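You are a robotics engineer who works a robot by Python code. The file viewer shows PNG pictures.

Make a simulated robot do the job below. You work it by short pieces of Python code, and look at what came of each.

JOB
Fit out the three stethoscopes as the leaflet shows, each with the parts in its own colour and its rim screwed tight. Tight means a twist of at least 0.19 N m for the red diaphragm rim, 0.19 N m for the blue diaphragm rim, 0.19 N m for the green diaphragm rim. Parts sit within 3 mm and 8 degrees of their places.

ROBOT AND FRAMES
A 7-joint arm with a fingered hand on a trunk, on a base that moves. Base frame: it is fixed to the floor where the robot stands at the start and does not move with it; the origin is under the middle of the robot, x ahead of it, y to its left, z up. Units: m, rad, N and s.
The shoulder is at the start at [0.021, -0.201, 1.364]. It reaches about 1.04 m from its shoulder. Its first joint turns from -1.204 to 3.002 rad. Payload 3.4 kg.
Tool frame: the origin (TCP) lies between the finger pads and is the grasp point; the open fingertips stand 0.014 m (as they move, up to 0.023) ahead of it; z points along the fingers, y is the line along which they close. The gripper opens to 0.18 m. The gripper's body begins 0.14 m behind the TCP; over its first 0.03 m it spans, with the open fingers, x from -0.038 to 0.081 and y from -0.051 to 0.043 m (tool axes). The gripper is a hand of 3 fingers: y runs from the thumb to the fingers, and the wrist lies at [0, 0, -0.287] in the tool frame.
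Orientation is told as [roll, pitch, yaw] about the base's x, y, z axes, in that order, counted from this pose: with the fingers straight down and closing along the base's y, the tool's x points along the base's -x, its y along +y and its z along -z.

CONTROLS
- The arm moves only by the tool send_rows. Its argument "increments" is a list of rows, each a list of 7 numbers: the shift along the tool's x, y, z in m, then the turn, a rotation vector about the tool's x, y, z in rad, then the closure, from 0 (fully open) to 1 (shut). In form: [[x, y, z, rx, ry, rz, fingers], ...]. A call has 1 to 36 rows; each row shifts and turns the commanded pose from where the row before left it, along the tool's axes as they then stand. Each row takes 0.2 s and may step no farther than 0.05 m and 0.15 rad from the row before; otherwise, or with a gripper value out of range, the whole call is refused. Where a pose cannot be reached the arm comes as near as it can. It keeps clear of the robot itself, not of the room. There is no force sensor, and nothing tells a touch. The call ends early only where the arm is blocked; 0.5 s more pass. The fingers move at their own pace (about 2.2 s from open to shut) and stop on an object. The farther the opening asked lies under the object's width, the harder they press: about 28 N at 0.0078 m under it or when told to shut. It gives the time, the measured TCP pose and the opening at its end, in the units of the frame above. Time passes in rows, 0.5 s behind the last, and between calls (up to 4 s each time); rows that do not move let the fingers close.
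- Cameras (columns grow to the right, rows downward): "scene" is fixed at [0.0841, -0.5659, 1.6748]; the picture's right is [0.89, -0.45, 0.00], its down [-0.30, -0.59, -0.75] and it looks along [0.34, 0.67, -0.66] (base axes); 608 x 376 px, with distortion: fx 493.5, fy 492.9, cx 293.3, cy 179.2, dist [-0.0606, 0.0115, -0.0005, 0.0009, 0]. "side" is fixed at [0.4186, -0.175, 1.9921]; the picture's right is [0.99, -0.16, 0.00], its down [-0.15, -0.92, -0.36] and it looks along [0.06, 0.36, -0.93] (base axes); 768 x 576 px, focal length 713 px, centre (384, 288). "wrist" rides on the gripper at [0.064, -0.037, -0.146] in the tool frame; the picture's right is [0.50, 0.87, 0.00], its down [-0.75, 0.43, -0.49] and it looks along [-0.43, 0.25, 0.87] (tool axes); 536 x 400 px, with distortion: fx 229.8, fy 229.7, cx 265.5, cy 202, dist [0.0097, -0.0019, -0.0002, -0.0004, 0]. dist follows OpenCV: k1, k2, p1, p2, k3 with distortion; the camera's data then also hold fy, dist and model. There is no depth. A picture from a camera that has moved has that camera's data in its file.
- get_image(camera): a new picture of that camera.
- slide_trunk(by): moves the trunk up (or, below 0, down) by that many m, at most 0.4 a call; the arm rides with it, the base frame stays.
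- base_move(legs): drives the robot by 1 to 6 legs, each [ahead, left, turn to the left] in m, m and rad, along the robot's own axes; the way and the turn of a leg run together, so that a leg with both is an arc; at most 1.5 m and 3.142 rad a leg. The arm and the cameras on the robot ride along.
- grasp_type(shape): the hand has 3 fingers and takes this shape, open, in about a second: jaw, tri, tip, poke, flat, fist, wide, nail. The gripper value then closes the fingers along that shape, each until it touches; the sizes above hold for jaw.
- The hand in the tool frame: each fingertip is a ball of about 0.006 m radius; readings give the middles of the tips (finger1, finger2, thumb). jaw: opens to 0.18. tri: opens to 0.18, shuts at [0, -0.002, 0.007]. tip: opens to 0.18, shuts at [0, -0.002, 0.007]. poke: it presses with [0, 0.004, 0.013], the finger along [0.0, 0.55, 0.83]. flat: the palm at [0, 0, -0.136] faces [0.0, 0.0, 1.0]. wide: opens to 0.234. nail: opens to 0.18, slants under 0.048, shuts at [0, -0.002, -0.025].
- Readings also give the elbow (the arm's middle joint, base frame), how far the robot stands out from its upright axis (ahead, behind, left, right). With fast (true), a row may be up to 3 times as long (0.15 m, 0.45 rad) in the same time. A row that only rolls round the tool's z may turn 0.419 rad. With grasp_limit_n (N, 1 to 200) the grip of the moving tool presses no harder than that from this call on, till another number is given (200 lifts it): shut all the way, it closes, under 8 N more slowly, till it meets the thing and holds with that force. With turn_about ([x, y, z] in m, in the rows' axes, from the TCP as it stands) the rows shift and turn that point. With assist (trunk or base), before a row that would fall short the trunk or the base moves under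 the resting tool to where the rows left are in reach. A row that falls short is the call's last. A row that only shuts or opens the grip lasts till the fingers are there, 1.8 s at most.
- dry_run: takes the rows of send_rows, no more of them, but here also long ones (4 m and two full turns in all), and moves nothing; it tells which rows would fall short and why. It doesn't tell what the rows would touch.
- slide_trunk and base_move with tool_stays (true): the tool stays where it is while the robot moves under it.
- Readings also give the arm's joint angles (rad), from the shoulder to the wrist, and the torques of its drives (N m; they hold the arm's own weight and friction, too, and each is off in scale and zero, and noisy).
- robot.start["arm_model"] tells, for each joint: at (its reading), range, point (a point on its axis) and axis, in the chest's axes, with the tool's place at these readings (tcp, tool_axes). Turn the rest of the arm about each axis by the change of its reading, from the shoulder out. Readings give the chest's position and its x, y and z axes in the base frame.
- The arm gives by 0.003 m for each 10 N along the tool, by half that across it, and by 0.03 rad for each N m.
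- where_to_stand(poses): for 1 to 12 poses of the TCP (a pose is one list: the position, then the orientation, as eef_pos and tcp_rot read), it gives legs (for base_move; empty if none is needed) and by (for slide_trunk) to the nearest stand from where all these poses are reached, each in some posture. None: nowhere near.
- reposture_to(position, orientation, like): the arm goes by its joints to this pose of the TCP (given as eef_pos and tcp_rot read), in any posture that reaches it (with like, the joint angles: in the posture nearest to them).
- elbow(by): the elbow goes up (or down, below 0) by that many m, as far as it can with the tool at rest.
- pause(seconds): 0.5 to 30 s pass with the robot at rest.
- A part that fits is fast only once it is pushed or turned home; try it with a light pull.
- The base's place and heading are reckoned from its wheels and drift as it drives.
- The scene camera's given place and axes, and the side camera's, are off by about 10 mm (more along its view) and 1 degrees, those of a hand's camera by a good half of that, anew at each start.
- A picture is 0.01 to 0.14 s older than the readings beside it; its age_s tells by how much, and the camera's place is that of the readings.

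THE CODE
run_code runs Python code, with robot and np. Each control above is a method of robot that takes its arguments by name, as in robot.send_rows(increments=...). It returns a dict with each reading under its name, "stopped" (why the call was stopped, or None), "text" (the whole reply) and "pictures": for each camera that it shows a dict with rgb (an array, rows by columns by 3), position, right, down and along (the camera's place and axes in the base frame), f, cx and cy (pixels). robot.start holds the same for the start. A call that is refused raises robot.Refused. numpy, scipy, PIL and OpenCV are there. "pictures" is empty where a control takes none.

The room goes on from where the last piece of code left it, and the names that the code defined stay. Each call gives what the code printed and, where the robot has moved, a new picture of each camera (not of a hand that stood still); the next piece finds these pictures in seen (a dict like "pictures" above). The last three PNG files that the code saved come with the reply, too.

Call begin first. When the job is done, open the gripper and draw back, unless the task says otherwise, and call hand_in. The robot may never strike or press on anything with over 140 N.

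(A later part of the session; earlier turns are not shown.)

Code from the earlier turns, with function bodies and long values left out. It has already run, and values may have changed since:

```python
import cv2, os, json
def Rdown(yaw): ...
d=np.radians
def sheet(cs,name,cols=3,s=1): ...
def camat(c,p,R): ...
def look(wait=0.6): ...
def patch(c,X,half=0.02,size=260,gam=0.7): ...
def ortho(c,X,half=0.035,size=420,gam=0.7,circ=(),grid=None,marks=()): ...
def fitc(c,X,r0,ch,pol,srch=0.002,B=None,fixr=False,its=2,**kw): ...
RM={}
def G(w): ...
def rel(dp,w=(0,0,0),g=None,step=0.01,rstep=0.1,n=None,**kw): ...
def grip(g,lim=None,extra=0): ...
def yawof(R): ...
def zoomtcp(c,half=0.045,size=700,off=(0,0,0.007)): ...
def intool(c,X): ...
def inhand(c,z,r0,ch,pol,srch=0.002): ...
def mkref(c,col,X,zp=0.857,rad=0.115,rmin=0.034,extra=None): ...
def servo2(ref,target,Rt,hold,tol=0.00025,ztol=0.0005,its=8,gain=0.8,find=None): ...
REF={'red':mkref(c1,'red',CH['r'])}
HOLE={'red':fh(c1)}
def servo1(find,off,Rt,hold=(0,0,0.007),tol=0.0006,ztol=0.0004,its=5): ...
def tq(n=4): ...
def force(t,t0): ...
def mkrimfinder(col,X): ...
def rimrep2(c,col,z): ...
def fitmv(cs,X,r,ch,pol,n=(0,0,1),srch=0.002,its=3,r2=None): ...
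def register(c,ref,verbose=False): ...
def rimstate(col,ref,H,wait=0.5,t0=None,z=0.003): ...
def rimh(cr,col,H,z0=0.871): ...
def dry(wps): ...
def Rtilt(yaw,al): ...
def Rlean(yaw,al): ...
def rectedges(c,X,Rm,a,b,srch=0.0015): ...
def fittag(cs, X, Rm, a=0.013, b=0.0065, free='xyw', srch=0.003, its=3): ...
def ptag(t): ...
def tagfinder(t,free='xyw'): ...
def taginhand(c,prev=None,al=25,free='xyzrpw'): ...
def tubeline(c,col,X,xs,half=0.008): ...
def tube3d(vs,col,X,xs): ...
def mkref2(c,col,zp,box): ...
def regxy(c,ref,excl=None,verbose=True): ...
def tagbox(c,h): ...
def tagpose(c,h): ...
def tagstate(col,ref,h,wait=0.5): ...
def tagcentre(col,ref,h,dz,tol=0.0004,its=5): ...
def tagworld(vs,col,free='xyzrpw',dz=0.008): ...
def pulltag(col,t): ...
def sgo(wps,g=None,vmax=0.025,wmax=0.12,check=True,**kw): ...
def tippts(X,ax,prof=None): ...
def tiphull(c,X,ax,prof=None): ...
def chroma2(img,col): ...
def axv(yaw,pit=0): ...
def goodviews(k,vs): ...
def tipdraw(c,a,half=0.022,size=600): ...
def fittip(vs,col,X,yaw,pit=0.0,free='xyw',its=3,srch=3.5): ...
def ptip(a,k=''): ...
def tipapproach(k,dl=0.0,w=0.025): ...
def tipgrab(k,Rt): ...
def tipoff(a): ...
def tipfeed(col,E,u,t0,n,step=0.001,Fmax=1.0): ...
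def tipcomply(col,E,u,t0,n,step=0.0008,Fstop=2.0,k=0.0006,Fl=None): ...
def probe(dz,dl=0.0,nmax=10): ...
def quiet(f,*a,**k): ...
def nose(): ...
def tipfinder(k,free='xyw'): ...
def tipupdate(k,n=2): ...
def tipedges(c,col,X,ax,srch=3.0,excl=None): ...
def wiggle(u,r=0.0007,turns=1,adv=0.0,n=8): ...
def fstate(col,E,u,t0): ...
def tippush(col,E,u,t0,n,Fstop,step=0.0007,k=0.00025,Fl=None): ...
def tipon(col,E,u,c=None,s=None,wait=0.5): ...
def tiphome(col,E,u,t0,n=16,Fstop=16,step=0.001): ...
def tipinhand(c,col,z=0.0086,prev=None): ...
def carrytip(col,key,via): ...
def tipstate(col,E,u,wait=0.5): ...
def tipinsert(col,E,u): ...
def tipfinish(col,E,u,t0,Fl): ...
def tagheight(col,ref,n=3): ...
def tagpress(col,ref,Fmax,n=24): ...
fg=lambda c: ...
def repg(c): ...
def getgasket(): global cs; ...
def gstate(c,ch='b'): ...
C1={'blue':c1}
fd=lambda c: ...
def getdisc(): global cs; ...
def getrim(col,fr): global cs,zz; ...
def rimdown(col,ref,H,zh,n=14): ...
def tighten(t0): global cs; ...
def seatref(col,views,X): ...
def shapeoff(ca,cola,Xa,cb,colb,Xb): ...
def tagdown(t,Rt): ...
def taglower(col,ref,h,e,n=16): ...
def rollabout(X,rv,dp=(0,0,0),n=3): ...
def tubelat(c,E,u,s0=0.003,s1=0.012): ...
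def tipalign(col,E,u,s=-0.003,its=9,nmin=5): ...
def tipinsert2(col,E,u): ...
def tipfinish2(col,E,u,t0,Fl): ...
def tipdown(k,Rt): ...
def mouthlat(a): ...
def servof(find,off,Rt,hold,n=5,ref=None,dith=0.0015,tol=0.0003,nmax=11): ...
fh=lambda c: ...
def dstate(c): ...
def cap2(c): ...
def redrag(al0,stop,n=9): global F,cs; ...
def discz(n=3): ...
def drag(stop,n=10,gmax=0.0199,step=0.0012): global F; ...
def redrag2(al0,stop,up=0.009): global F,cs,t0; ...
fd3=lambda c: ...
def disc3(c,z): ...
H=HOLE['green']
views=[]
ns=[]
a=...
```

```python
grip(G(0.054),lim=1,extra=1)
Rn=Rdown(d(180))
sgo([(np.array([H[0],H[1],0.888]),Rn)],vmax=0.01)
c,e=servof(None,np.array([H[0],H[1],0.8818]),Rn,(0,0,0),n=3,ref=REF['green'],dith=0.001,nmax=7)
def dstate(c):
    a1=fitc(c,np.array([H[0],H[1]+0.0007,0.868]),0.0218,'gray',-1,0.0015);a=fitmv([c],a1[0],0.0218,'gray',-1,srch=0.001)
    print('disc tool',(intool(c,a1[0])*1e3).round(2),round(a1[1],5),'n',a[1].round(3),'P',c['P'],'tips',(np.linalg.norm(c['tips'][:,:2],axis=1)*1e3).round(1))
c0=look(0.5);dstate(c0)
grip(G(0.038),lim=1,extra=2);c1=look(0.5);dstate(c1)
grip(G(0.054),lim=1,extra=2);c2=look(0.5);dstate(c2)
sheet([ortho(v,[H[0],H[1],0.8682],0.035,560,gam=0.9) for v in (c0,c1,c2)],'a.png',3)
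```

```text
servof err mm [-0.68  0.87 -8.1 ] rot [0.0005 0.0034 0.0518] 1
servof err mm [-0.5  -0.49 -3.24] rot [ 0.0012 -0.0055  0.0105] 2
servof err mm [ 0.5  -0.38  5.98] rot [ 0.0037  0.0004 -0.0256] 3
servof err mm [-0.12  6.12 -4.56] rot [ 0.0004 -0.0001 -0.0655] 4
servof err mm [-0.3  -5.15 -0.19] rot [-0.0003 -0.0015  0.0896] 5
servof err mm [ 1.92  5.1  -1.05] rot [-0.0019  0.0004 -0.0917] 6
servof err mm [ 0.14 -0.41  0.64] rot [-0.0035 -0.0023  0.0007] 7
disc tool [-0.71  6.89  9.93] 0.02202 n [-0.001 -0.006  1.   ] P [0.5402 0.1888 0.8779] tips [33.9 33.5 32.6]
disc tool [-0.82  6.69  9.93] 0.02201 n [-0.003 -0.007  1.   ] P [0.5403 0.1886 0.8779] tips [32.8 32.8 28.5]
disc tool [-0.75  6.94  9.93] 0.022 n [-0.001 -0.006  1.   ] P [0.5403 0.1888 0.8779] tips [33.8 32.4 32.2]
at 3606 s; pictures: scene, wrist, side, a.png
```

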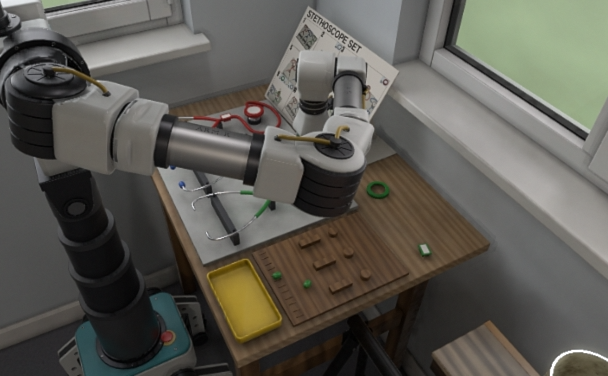

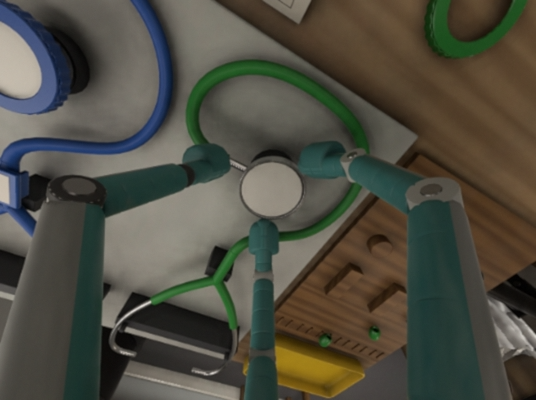

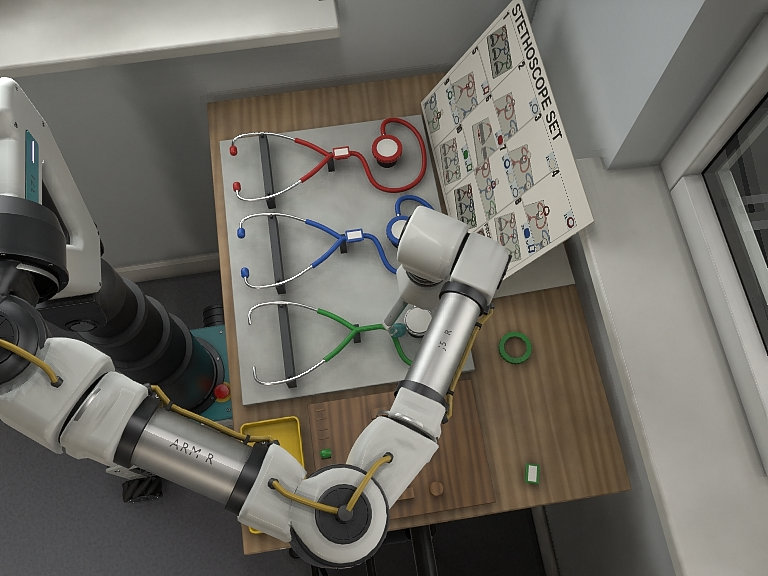

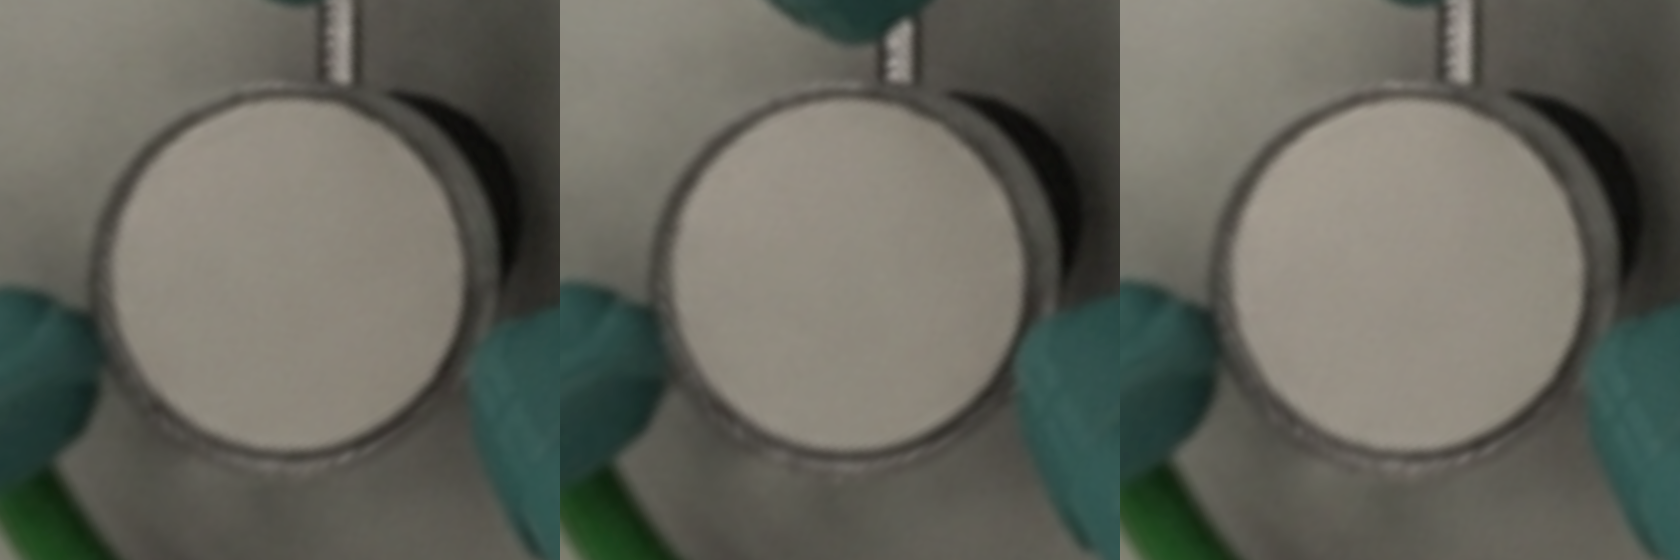

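```python
rel([0,-0.002,0.008],step=0.003)
def fdg(c):
    a=fitc(c,np.array([H[0],H[1]+0.0007,0.868]),0.0218,'gray',-1,0.0025);assert a[3]>80 and abs(a[1]-0.0218)<0.0005,a[:4]
    return a[0]
c,e=servof(fdg,np.array([0,-0.0005,0.0175]),Rn,(0,0,0),n=2,dith=0.001,nmax=4)
c,e=servof(fdg,np.array([0,-0.0005,0.0140]),Rn,(0,0,0),n=3,dith=0.001,nmax=6)
c0=look(0.5);dstate(c0)
```

```text
servof err mm [-0.51 -4.85 -0.24] rot [-0.004  -0.002   0.0348] 1
servof err mm [ 0.1  -0.35 -0.19] rot [-0.0032  0.0017 -0.0004] 2
servof err mm [-0.04  0.18 -0.1 ] rot [-0.0032  0.0017 -0.0004] 3
servof err mm [-0.11  0.15 -3.78] rot [-0.0032  0.0017 -0.0004] 1
servof err mm [-0.25  0.61 -0.55] rot [-0.0032  0.0011  0.0005] 2
servof err mm [ 0.3  -0.13 -0.02] rot [-0.0043  0.0011  0.0009] 3
servof err mm [ 0.2  -0.14  0.08] rot [-0.0043  0.0011  0.001 ] 4
disc tool [-0.45  0.2  14.11] 0.02193 n [-0.003 -0.009  1.   ] P [0.5387 0.1825 0.8821] tips [33.8 32.4 32.2]
at 3613 s; pictures: scene, wrist, side
```

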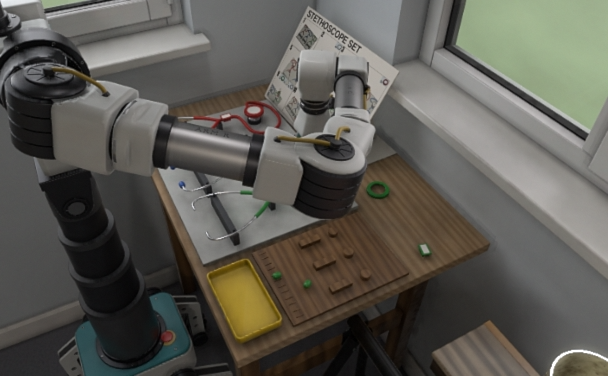

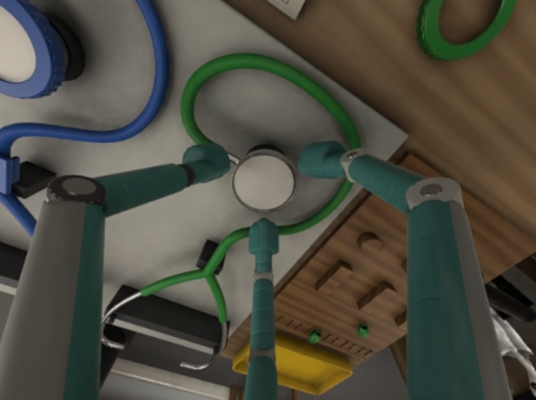

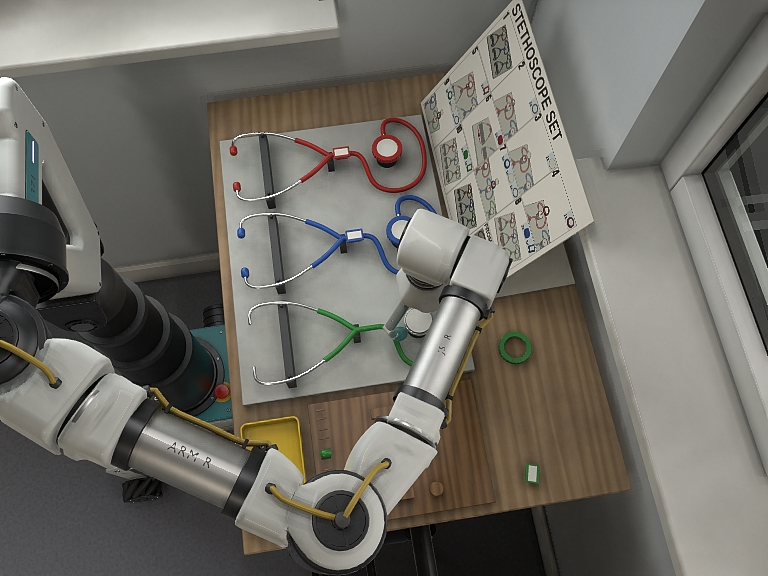

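```python
grip(G(0.038),lim=1,extra=2);c1=look(0.5);dstate(c1)
grip(G(0.054),lim=1,extra=2);c2=look(0.5);dstate(c2)
sheet([ortho(v,[H[0],H[1],0.8682],0.035,560,gam=0.9) for v in (c0,c1,c2)],'a.png',3)
```

```text
disc tool [-0.5  -0.36 15.29] 0.022 n [-0.004 -0.002  1.   ] P [0.5382 0.1818 0.8833] tips [24.2 24.2 23.9]
disc tool [-0.65 -0.27 14.86] 0.02201 n [-0.003 -0.01   1.   ] P [0.5383 0.1819 0.8829] tips [33.1 32.8 32.8]
at 3617 s; pictures: scene, wrist, side, a.png
```

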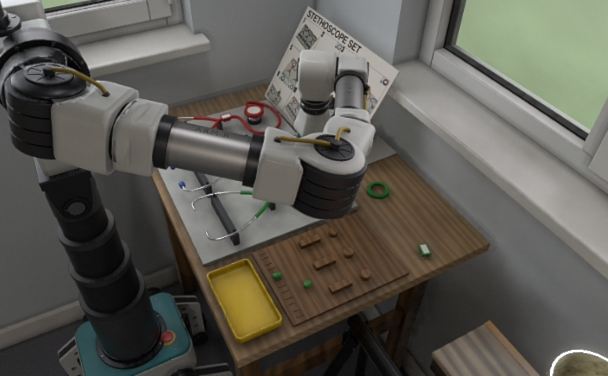

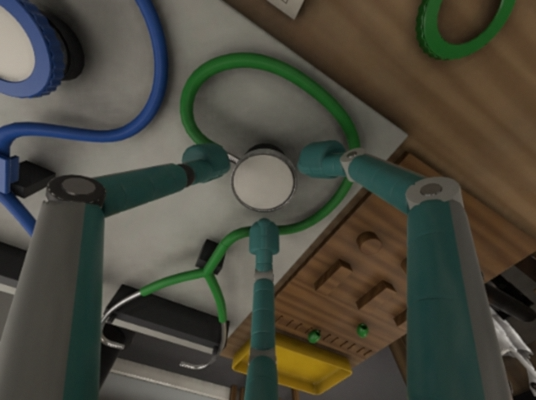

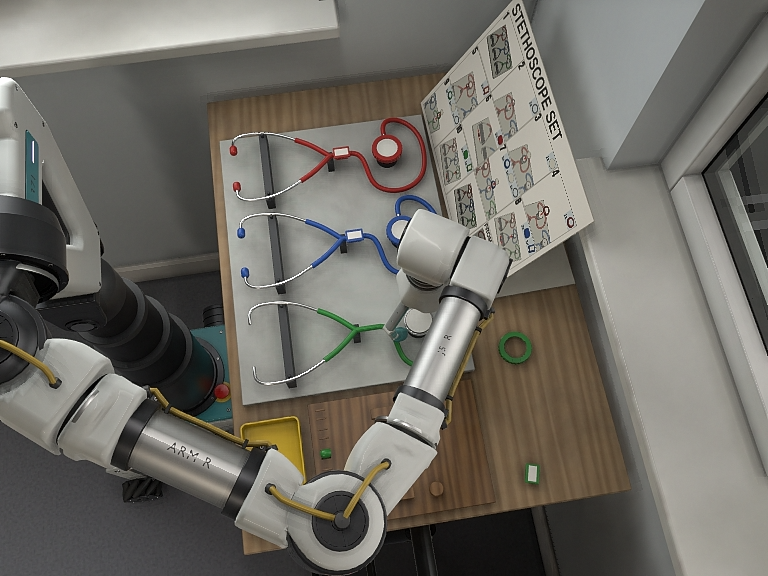

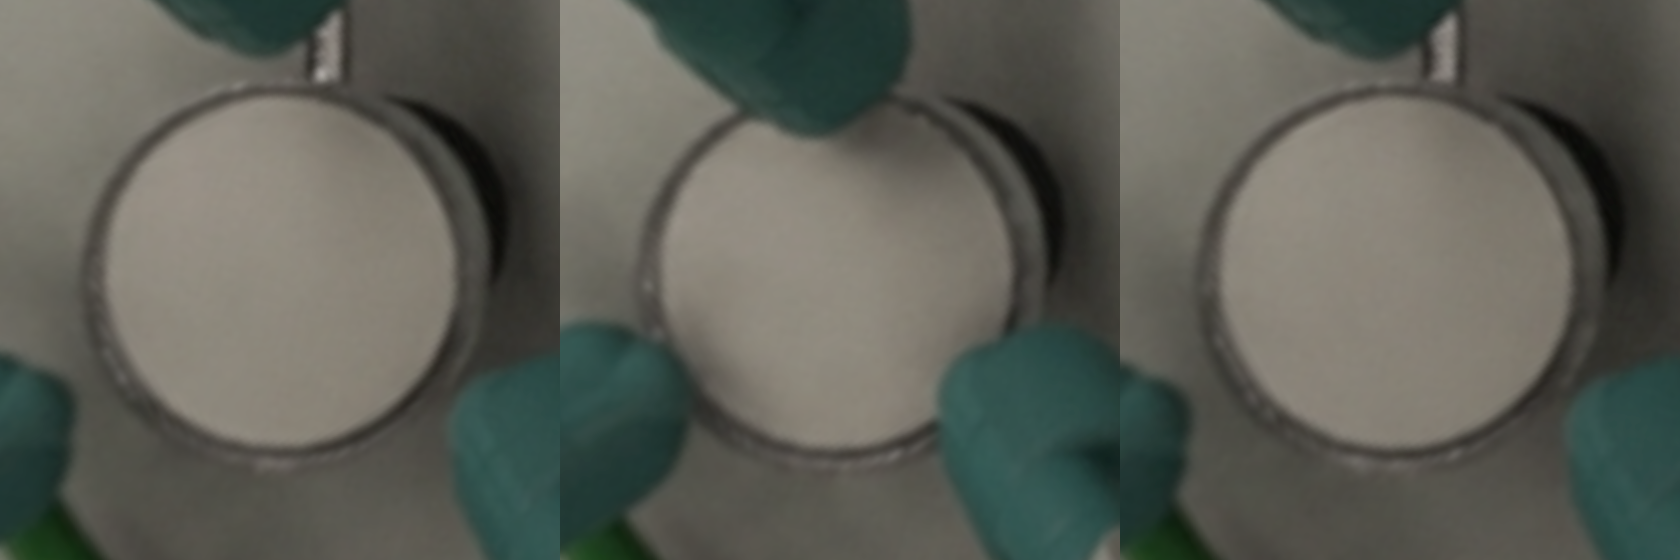

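```python
def rawd(c):
    cc=camat(c,c0['P'],c0['R']);a=fitc(cc,np.array([H[0],H[1]+0.0007,0.868]),0.0218,'gray',-1,0.002);return (intool(cc,a[0])*1e3).round(2),round(a[1],5)
print([rawd(v) for v in (c0,c1,c2)])
ims=[]
for k in range(2):
    rel([0,0,-0.0007])
    ca=look(0.5);grip(G(0.038),lim=1,extra=2);cb=look(0.5);grip(G(0.054),lim=1,extra=2);cc_=look(0.5)
    print(k,[rawd(v) for v in (ca,cb,cc_)],(np.linalg.norm(cb['tips'][:,:2],axis=1)*1e3).round(1),cb['P'])
    ims+=[ca,cb,cc_]
    if np.linalg.norm(cb['tips'][:,:2],axis=1).mean()>0.026: break
sheet([cv2.resize(v['rgb'][130:230,215:315],(560,560),interpolation=cv2.INTER_CUBIC) for v in ims],'a.png',3)
```

```text
[(array([-0.45,  0.2 , 14.11]), np.float64(0.02193)), (array([-0.  , -0.61, 14.11]), np.float64(0.02182)), (array([-0.33, -0.43, 14.11]), np.float64(0.0219))]
0 [(array([-0.97, -0.03, 14.1 ]), np.float64(0.02192)), (array([-0.52, -0.3 , 14.11]), np.float64(0.0218)), (array([-0.98, -0.02, 14.1 ]), np.float64(0.02193))] [24.3 25.4 24.2] [0.5401 0.1816 0.8826]
1 [(array([-1.6 , -0.32, 14.1 ]), np.float64(0.02212)), (array([-1.27, -0.23, 14.1 ]), np.float64(0.022)), (array([-1.6, -0.3, 14.1]), np.float64(0.02211))] [26.5 27.6 27.2] [0.5392 0.1827 0.881 ]
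at 3626 s; pictures: scene, wrist, side, a.png
```

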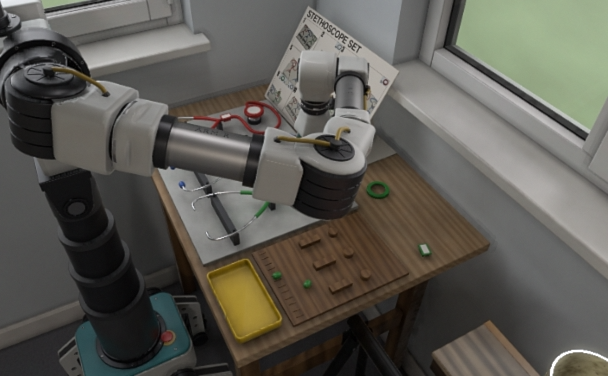

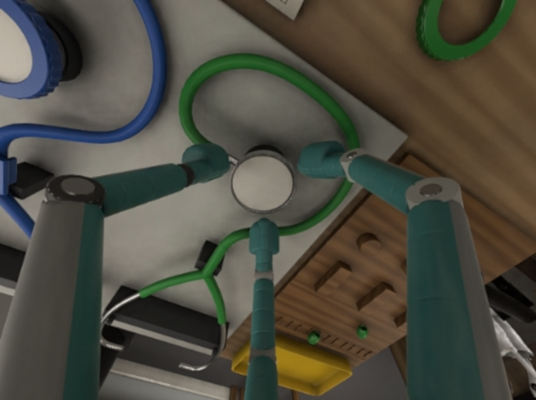

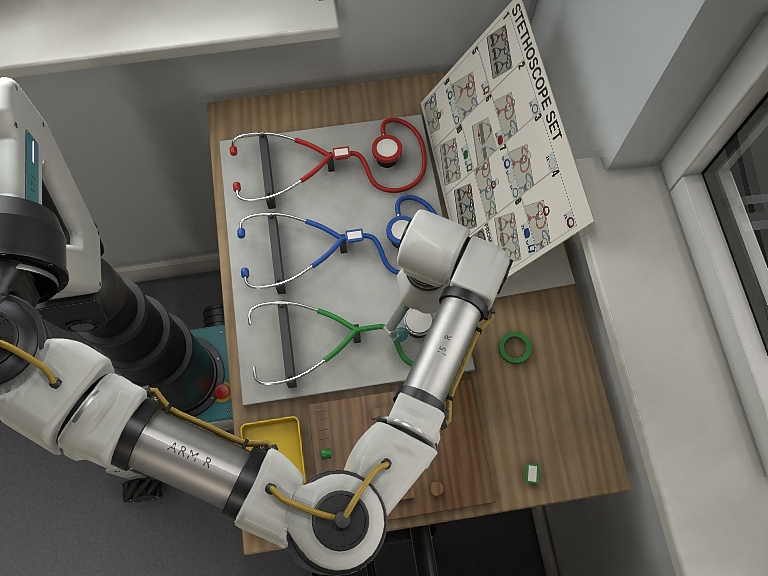

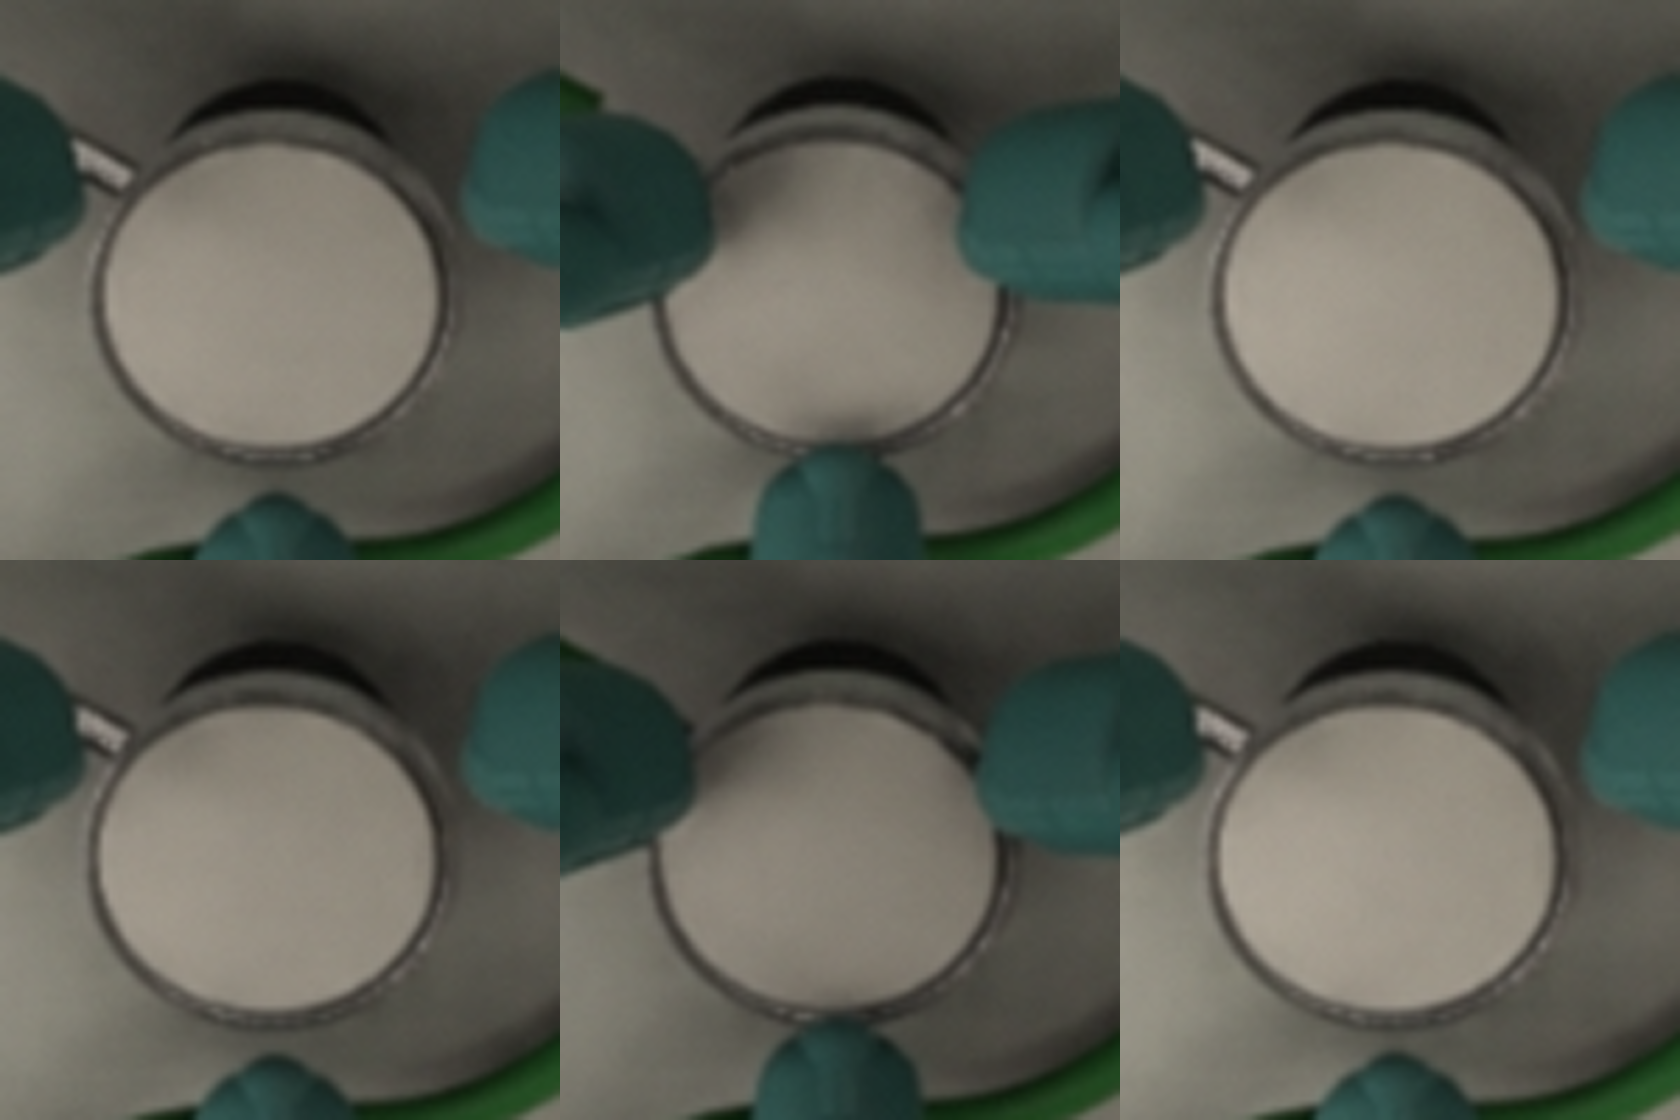

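```python
col='green'
rel([0,0,0.02],step=0.005)
grip(G(0.065),lim=1.5,extra=1)
sgo([(np.array([H[0],H[1],0.905]),Rdown(d(120)))],wmax=0.14)
Rr=Rdown(d(60))
X=np.array(RM[col]);print(X)
sgo([(np.r_[X[:2],0.905],Rr),(X+[0,0,0.032],Rr)],vmax=0.03,wmax=0.14)
fr=mkrimfinder(col,X)
c=look(0.5);print(fr(c))
c,e=servo1(fr,[0,0,0.014],Rr)
sheet([zoomtcp(c,0.06,700)],'a.png',1)
```

```text
[0.6946 0.1211 0.8286]
[0.6954 0.1215 0.8286]
servo err mm [ -0.74   1.14 -10.46] rot [-0.002   0.0057 -0.0003]
servo err mm [ 0.72  0.22 -0.31] rot [-0.0031  0.0049 -0.0004]
servo err mm [-0.08 -0.17  0.14] rot [-0.0018  0.0056 -0.0004]
at 3640 s; pictures: scene, wrist, side, a.png
```

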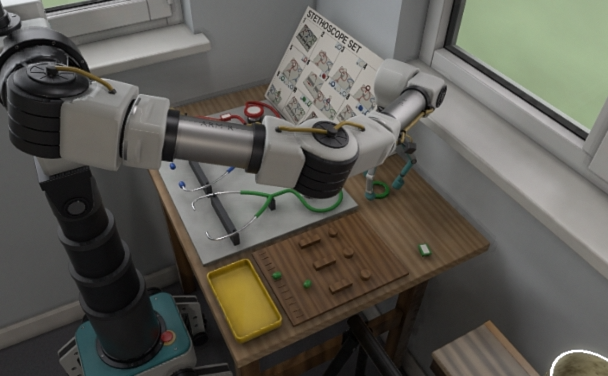

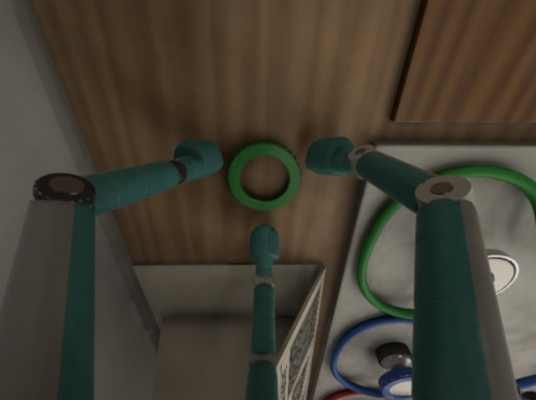

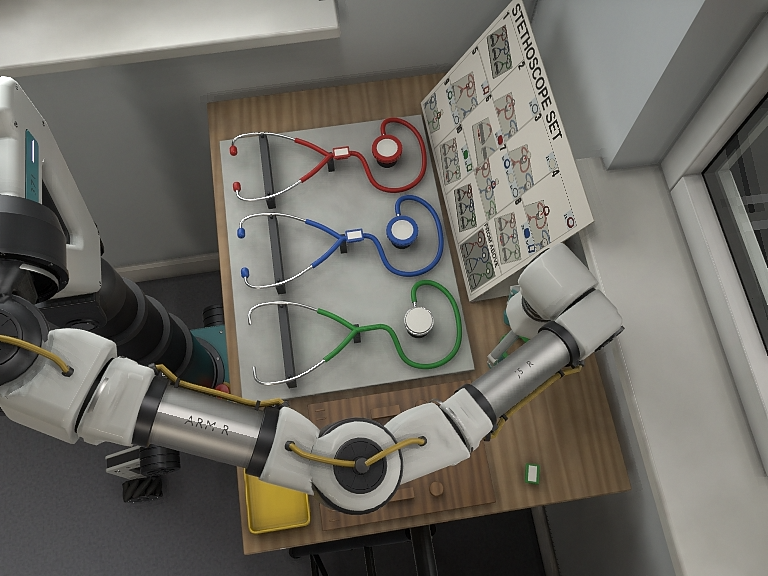

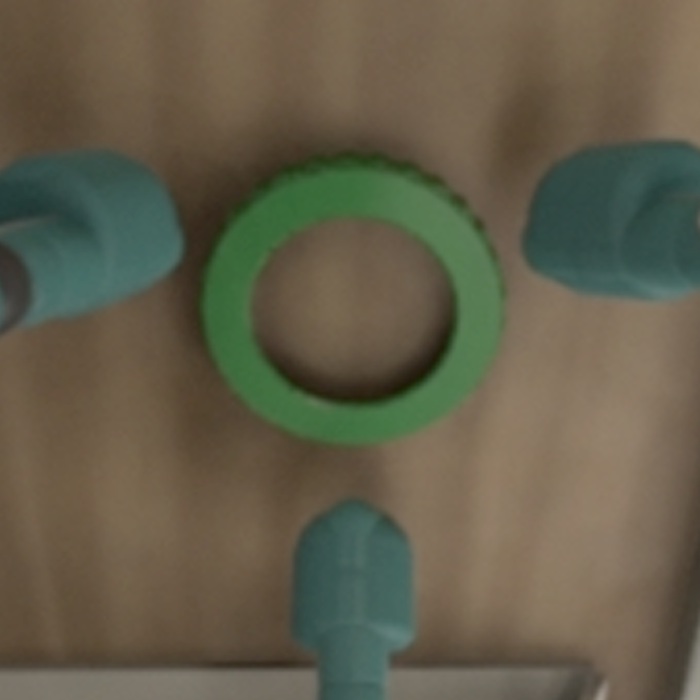

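```python
getrim(col,fr)
```

```text
0 P [0.6952 0.1203 0.8377] F [0.  0.  0.1] t7 0.15 
1 P [0.6952 0.1202 0.8377] F [0.1 0.  0. ] t7 0.15 
2 P [0.6954 0.1218 0.8354] F [ 0.1  0.  -0.2] t7 0.13 
3 P [0.6954 0.1217 0.8354] F [0.  0.1 0.1] t7 0.14 
4 P [0.6951 0.1204 0.8342] F [-0.   0.   1.1] t7 0.14 
[ 0.5368 -0.0685  1.4602]
[0.6943 0.1209 0.8347] 0.00609169609640825 [-0.0003 -0.0008  0.0061]
3651.5 fixed z [-0.0003 -0.0008  0.0061] 0.0189 3d [ 0.0002 -0.001   0.0049] [-0.0109  0.0037 -0.9999] w 0.0649 R [0.0386 0.0383 0.039 ]
3653.4 fixed z [-0.0003  0.0007  0.0061] 0.01894 3d [0.0002 0.0004 0.0051] [-0.0041 -0.0086 -1.    ] w 0.0541 R [0.0333 0.0338 0.0326]
3654.7 fixed z [-0.0001  0.0008  0.0061] 0.0189 3d [0.0002 0.0006 0.0055] [ 0.004  -0.0077 -1.    ] w 0.0541 R [0.0333 0.0338 0.0326]
3657.7 fixed z [-0.0001  0.0008  0.0061] 0.01892 3d [0.0003 0.0006 0.0053] [ 0.0044 -0.0004 -1.    ] w 0.0541 R [0.0333 0.0338 0.0326]
3661.7 fixed z [-0.0001  0.0008  0.0061] 0.01894 3d [0.0002 0.0006 0.0055] [ 0.0081 -0.0195 -0.9998] w 0.0541 R [0.0333 0.0338 0.0326]
at 3662 s; pictures: scene, wrist, side, a.png
```

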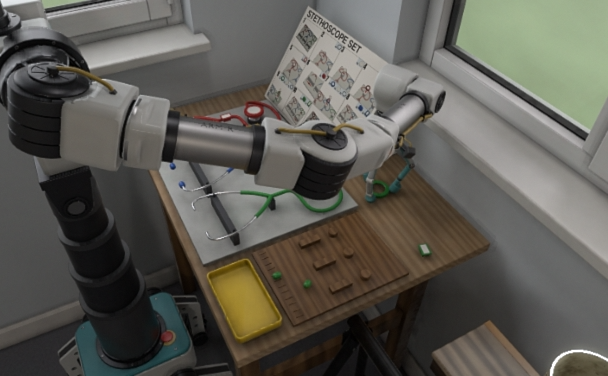

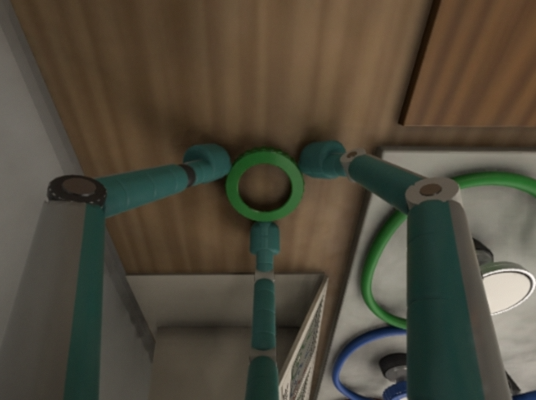

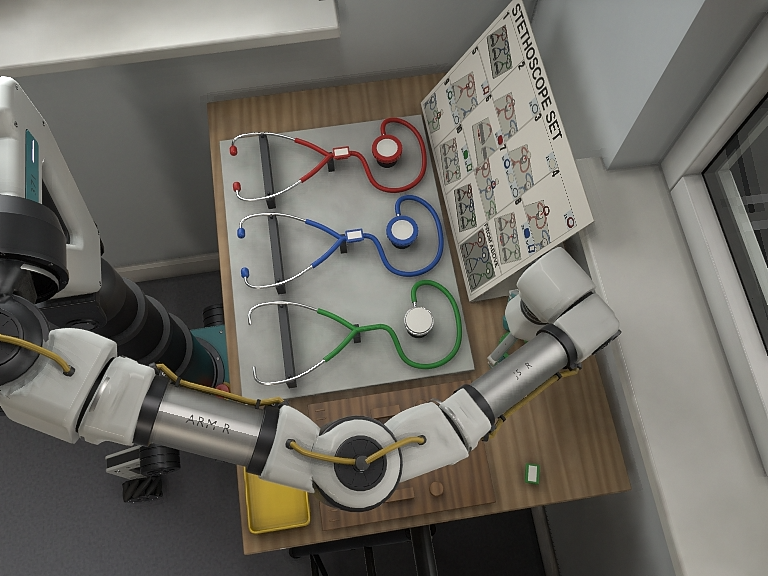

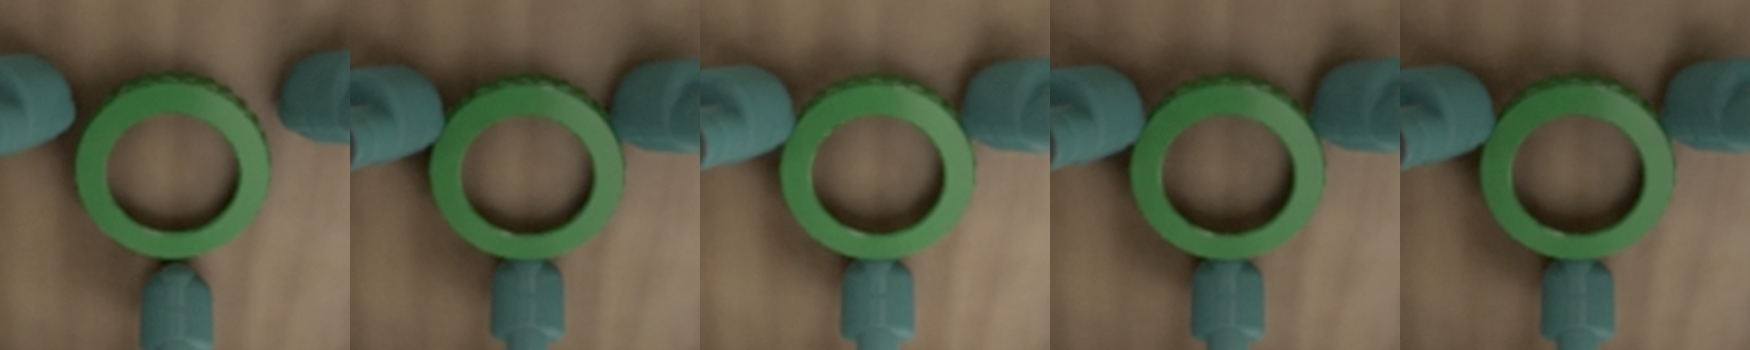

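```python
cs=[]
sgo([(np.array([0.67,0.105,0.841]),Rr)],vmax=0.012)
rimrep2(look(0.5),col,0.0053)
Rt=Rdown(d(120))
sgo([(np.array([0.67,0.105,0.841]),Rt)],wmax=0.07)
rimrep2(look(0.5),col,0.0053)
rimrep2(look(3),col,0.0053)
```

```text
3663.5 fixed z [0.0002 0.0007 0.0053] 0.01887 3d [0.0003 0.0006 0.005 ] [-0.0033 -0.0257 -0.9997] w 0.0541 R [0.0333 0.0338 0.0326]
3668.9 fixed z [0.0002 0.0007 0.0053] 0.01881 3d [0.0003 0.0007 0.0052] [ 0.0078  0.01   -0.9999] w 0.0541 R [0.0333 0.0338 0.0326]
3671.9 fixed z [0.0002 0.0007 0.0053] 0.0188 3d [0.0001 0.0007 0.0055] [ 0.0092  0.0047 -0.9999] w 0.0541 R [0.0333 0.0338 0.0326]
at 3672 s; pictures: scene, wrist, side
```

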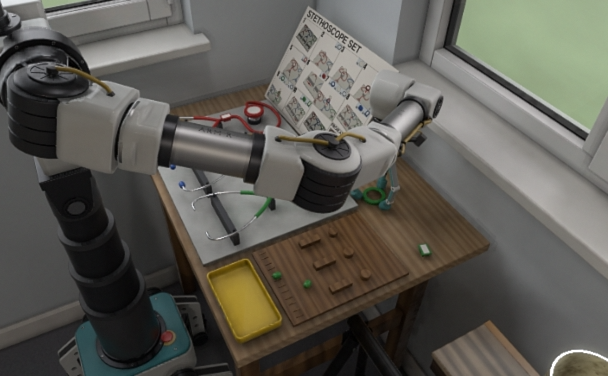

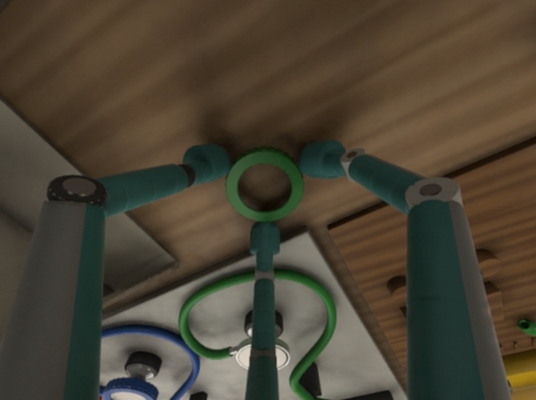

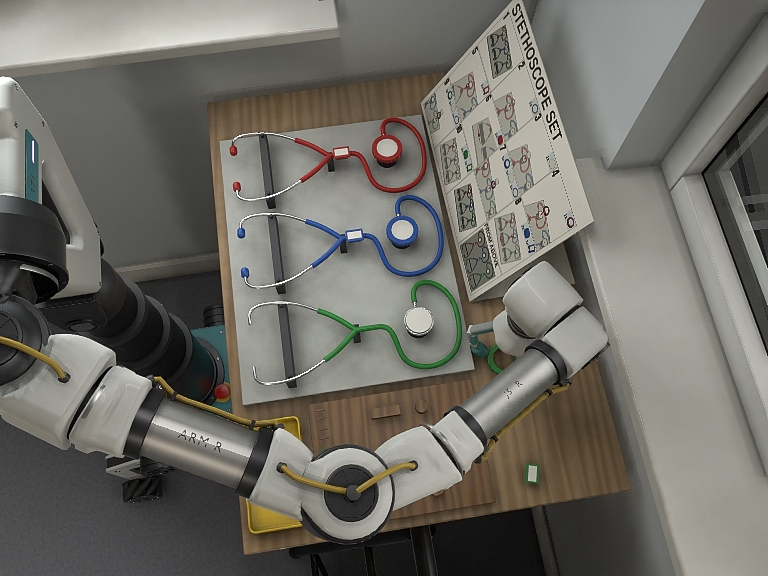

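```python
sgo([(np.array([0.67,0.105,0.90]),Rt),(np.array([0.58,0.14,0.90]),Rt),(np.array([H[0],H[1],0.90]),Rt)],vmax=0.016)
hold=rimrep2(look(0.5),col,0.0053)
ref=mkref(C1[col],col,HOLE[col],rmin=0.042);print(len(ref['P']),yawof(C1[col]['R']),C1[col]['P'])
c=look(0.5);cr=register(c,ref,True);print(c['P'],cr['P'])
c,e=servo2(ref,[H[0],H[1],0.886],Rt,hold,gain=0.6,its=3)
sheet([zoomtcp(c,0.06,700)],'a.png',1)
```

```text
3677.9 fixed z [0.0001 0.0007 0.0053] 0.01915 3d [0.0012 0.     0.0027] [ 0.002  -0.0054 -1.    ] w 0.0541 R [0.0333 0.0338 0.0326]
4117 119.88658843734181 [0.5385 0.1815 0.8838]
 reg [ 0.62  0.16 -0.29  0.18  0.02 -0.  ] 3915 0.32
[0.5375 0.1815 0.8994] [0.5381 0.1816 0.8991]
 reg [ 0.64  0.13 -0.26  0.17  0.01 -0.  ] 3914 0.32
servo err mm [ 0.8   0.25 -7.75] rot [0.0038 0.0003 0.005 ]
 reg [ 0.23 -0.38  0.16 -1.2   0.01 -0.  ] 4025 0.19
servo err mm [-0.12 -0.43  0.19] rot [0.0046 0.0019 0.0062]
 reg [ 0.35 -0.63  0.61 -0.21  0.02 -0.  ] 4008 0.2
servo err mm [ 0.53 -0.26  0.31] rot [0.0038 0.0015 0.0059]
at 3681 s; pictures: scene, wrist, side, a.png
```

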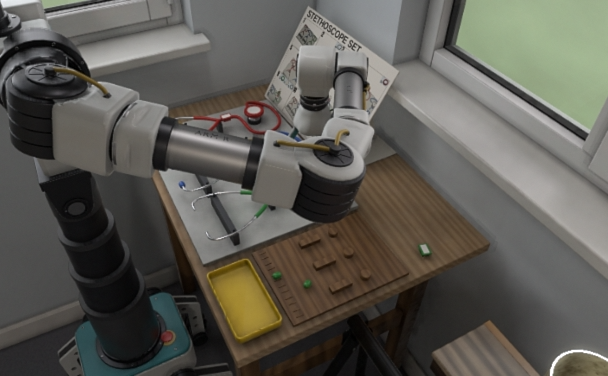

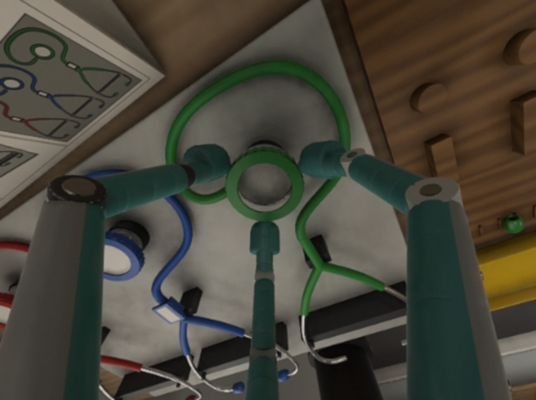

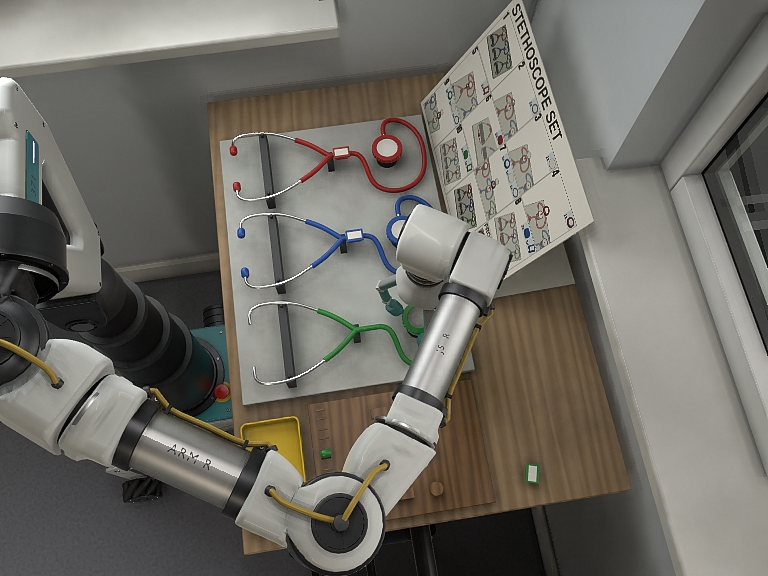

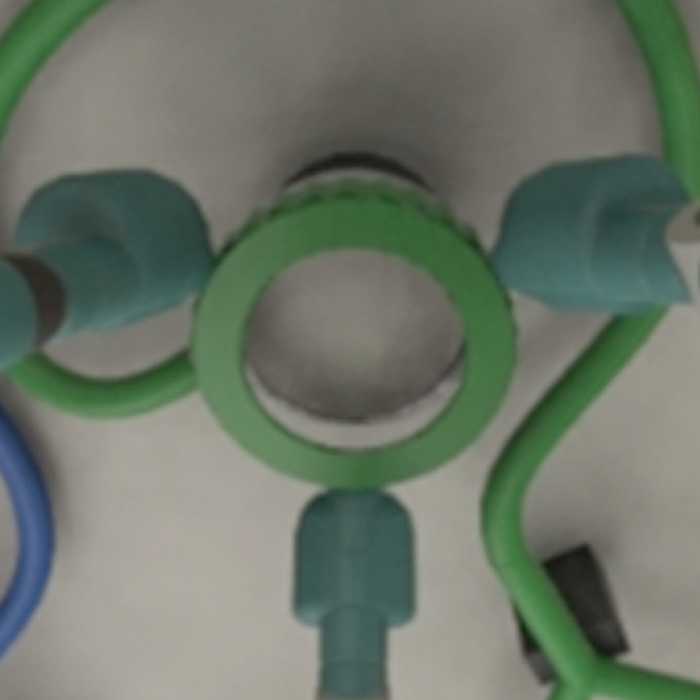

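```python
c,e=servo2(ref,[H[0],H[1],0.881],Rt,hold,gain=0.6,its=5)
cr,t0,F=rimdown(col,ref,H,0.0053,n=5)
sheet([zoomtcp(cr,0.06,700)],'a.png',1)
```

```text
reg [ 0.38 -0.87  0.53  0.1   0.02 -0.  ] 4015 0.19
servo err mm [ 0.4   0.17 -4.51] rot [0.0037 0.0014 0.0057]
 reg [ 0.34 -0.08 -0.28 -0.87  0.    0.  ] 4034 0.16
servo err mm [ 0.61 -0.03 -0.45] rot [0.0038 0.0014 0.0057]
 reg [ 0.98 -0.1   0.2  -1.39  0.01 -0.  ] 4045 0.16
servo err mm [ 0.07 -0.36 -0.17] rot [0.0038 0.0015 0.0063]
 reg [ 1.02 -0.57 -0.06 -0.02 -0.01  0.  ] 4047 0.16
servo err mm [0.01 0.13 0.1 ] rot [0.0032 0.0021 0.0056]
0 rim [ 0.1 -0.2 15.3] top 0.8809 inhand [0.2 0.6 5.3] F [ 0.   0.  -0.1]
1 rim [ 0.8 -0.3 14.9] top 0.8805 inhand [0.3 0.5 5.3] F [ 0.   0.1 -0.2]
2 rim [ 0.8 -0.5 14.9] top 0.8805 inhand [0.3 0.6 5.3] F [ 0.1 -0.   0.1]
3 rim [-0.8 -0.1 13.8] top 0.8794 inhand [0.2 0.6 5.3] F [ 0. -0. -0.]
4 rim [-0.2  0.3 13.6] top 0.8792 inhand [0.2 0.6 5.3] F [0.1 0.  0.4]
at 3697 s; pictures: scene, wrist, side, a.png
```

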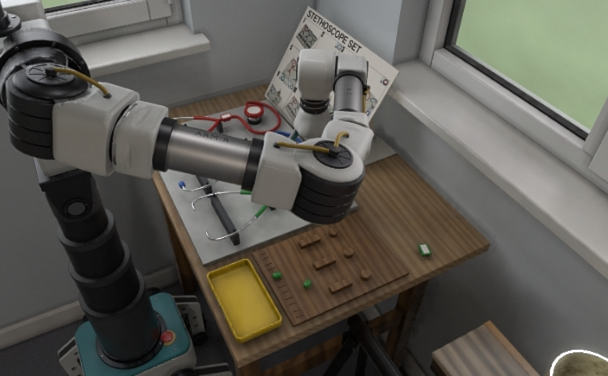

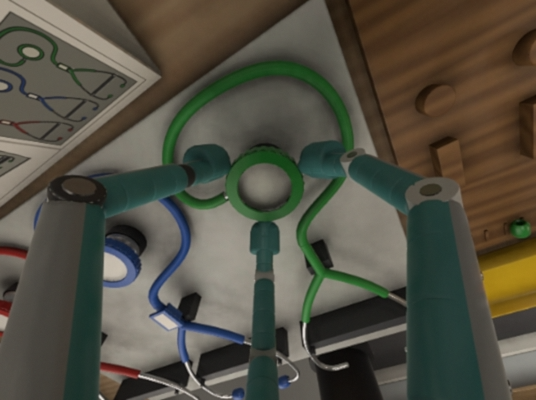

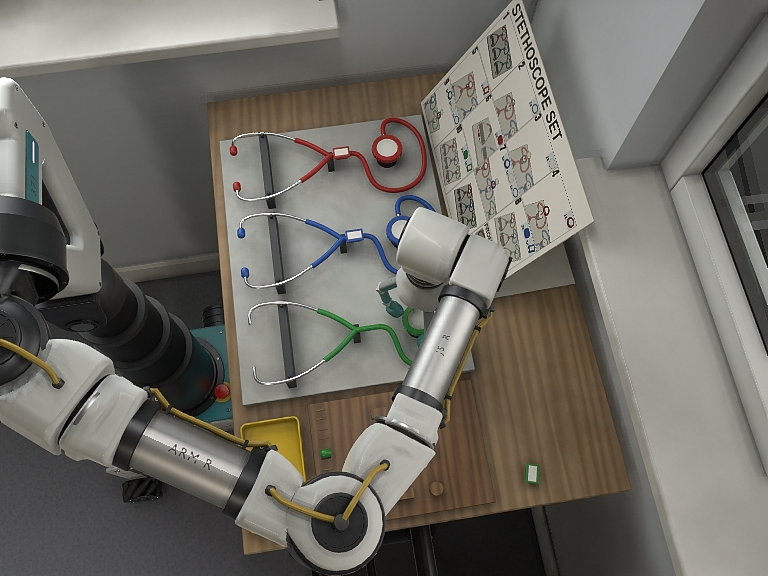

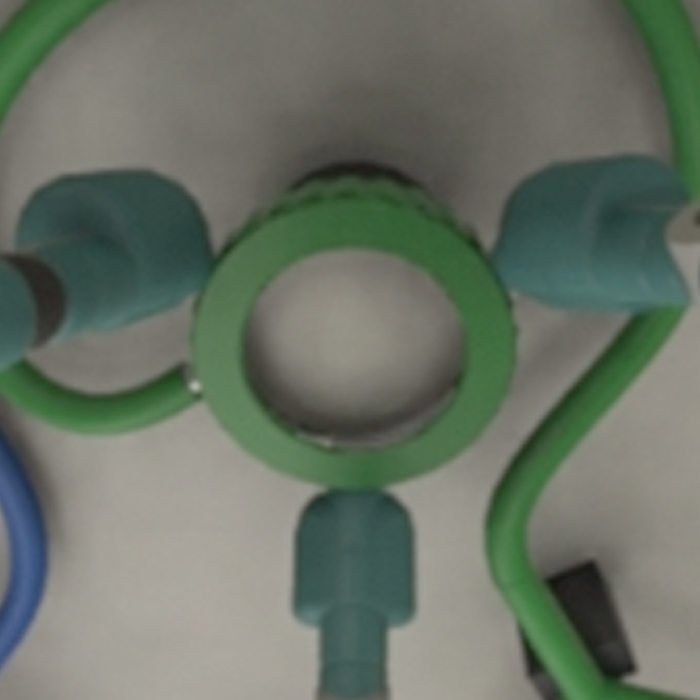

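```python
for i in range(10):
    c=look(0.5);cr=register(c,ref);a=inhand(cr,0.0053,0.0188,col,1,0.003)
    X=cr['P']+cr['R']@a[0];F=force(tq(2),t0);e=(H-X)[:2]
    print(i,'rim',((X-H)*1000).round(1),'top %.4f'%X[2],'inhand',(a[0]*1000).round(1),'F',F.round(1))
    if F[2]>1.0 or X[2]<0.8745 or np.linalg.norm(F[:2])>0.5: break
    dz=-0.0009 if np.linalg.norm(e)<0.0007 else 0
    rel(np.r_[e*0.6,dz])
cr,a=rimstate(col,ref,H,z=0.005)
sheet([zoomtcp(cr,0.06,700)],'a.png',1)
```

```text
0 rim [ 0.5  0.2 12. ] top 0.8776 inhand [0.3 0.6 5.3] F [ 0.   0.1 -0.1]
1 rim [-0.3 -0.2 11.2] top 0.8768 inhand [0.3 0.5 5.3] F [ 0.1  0.1 -0.1]
2 rim [-0.3 -0.2 11.2] top 0.8768 inhand [0.3 0.6 5.3] F [ 0.1 -0.   0.1]
3 rim [ 0.3 -0.4  9.8] top 0.8754 inhand [0.3 0.5 5.3] F [ 0.1 -0.   0.1]
4 rim [ 0.  -0.2  8.7] top 0.8743 inhand [0.4 0.3 5.3] F [ 0.7 -0.   0. ]
rim-hole mm [ 1.4 -0.9 11.7] n [-0.01   0.007] intool [ 1.7 -0.5  2.3] R [33.2 33.8 32.6]
at 3707 s; pictures: scene, wrist, side, a.png
```

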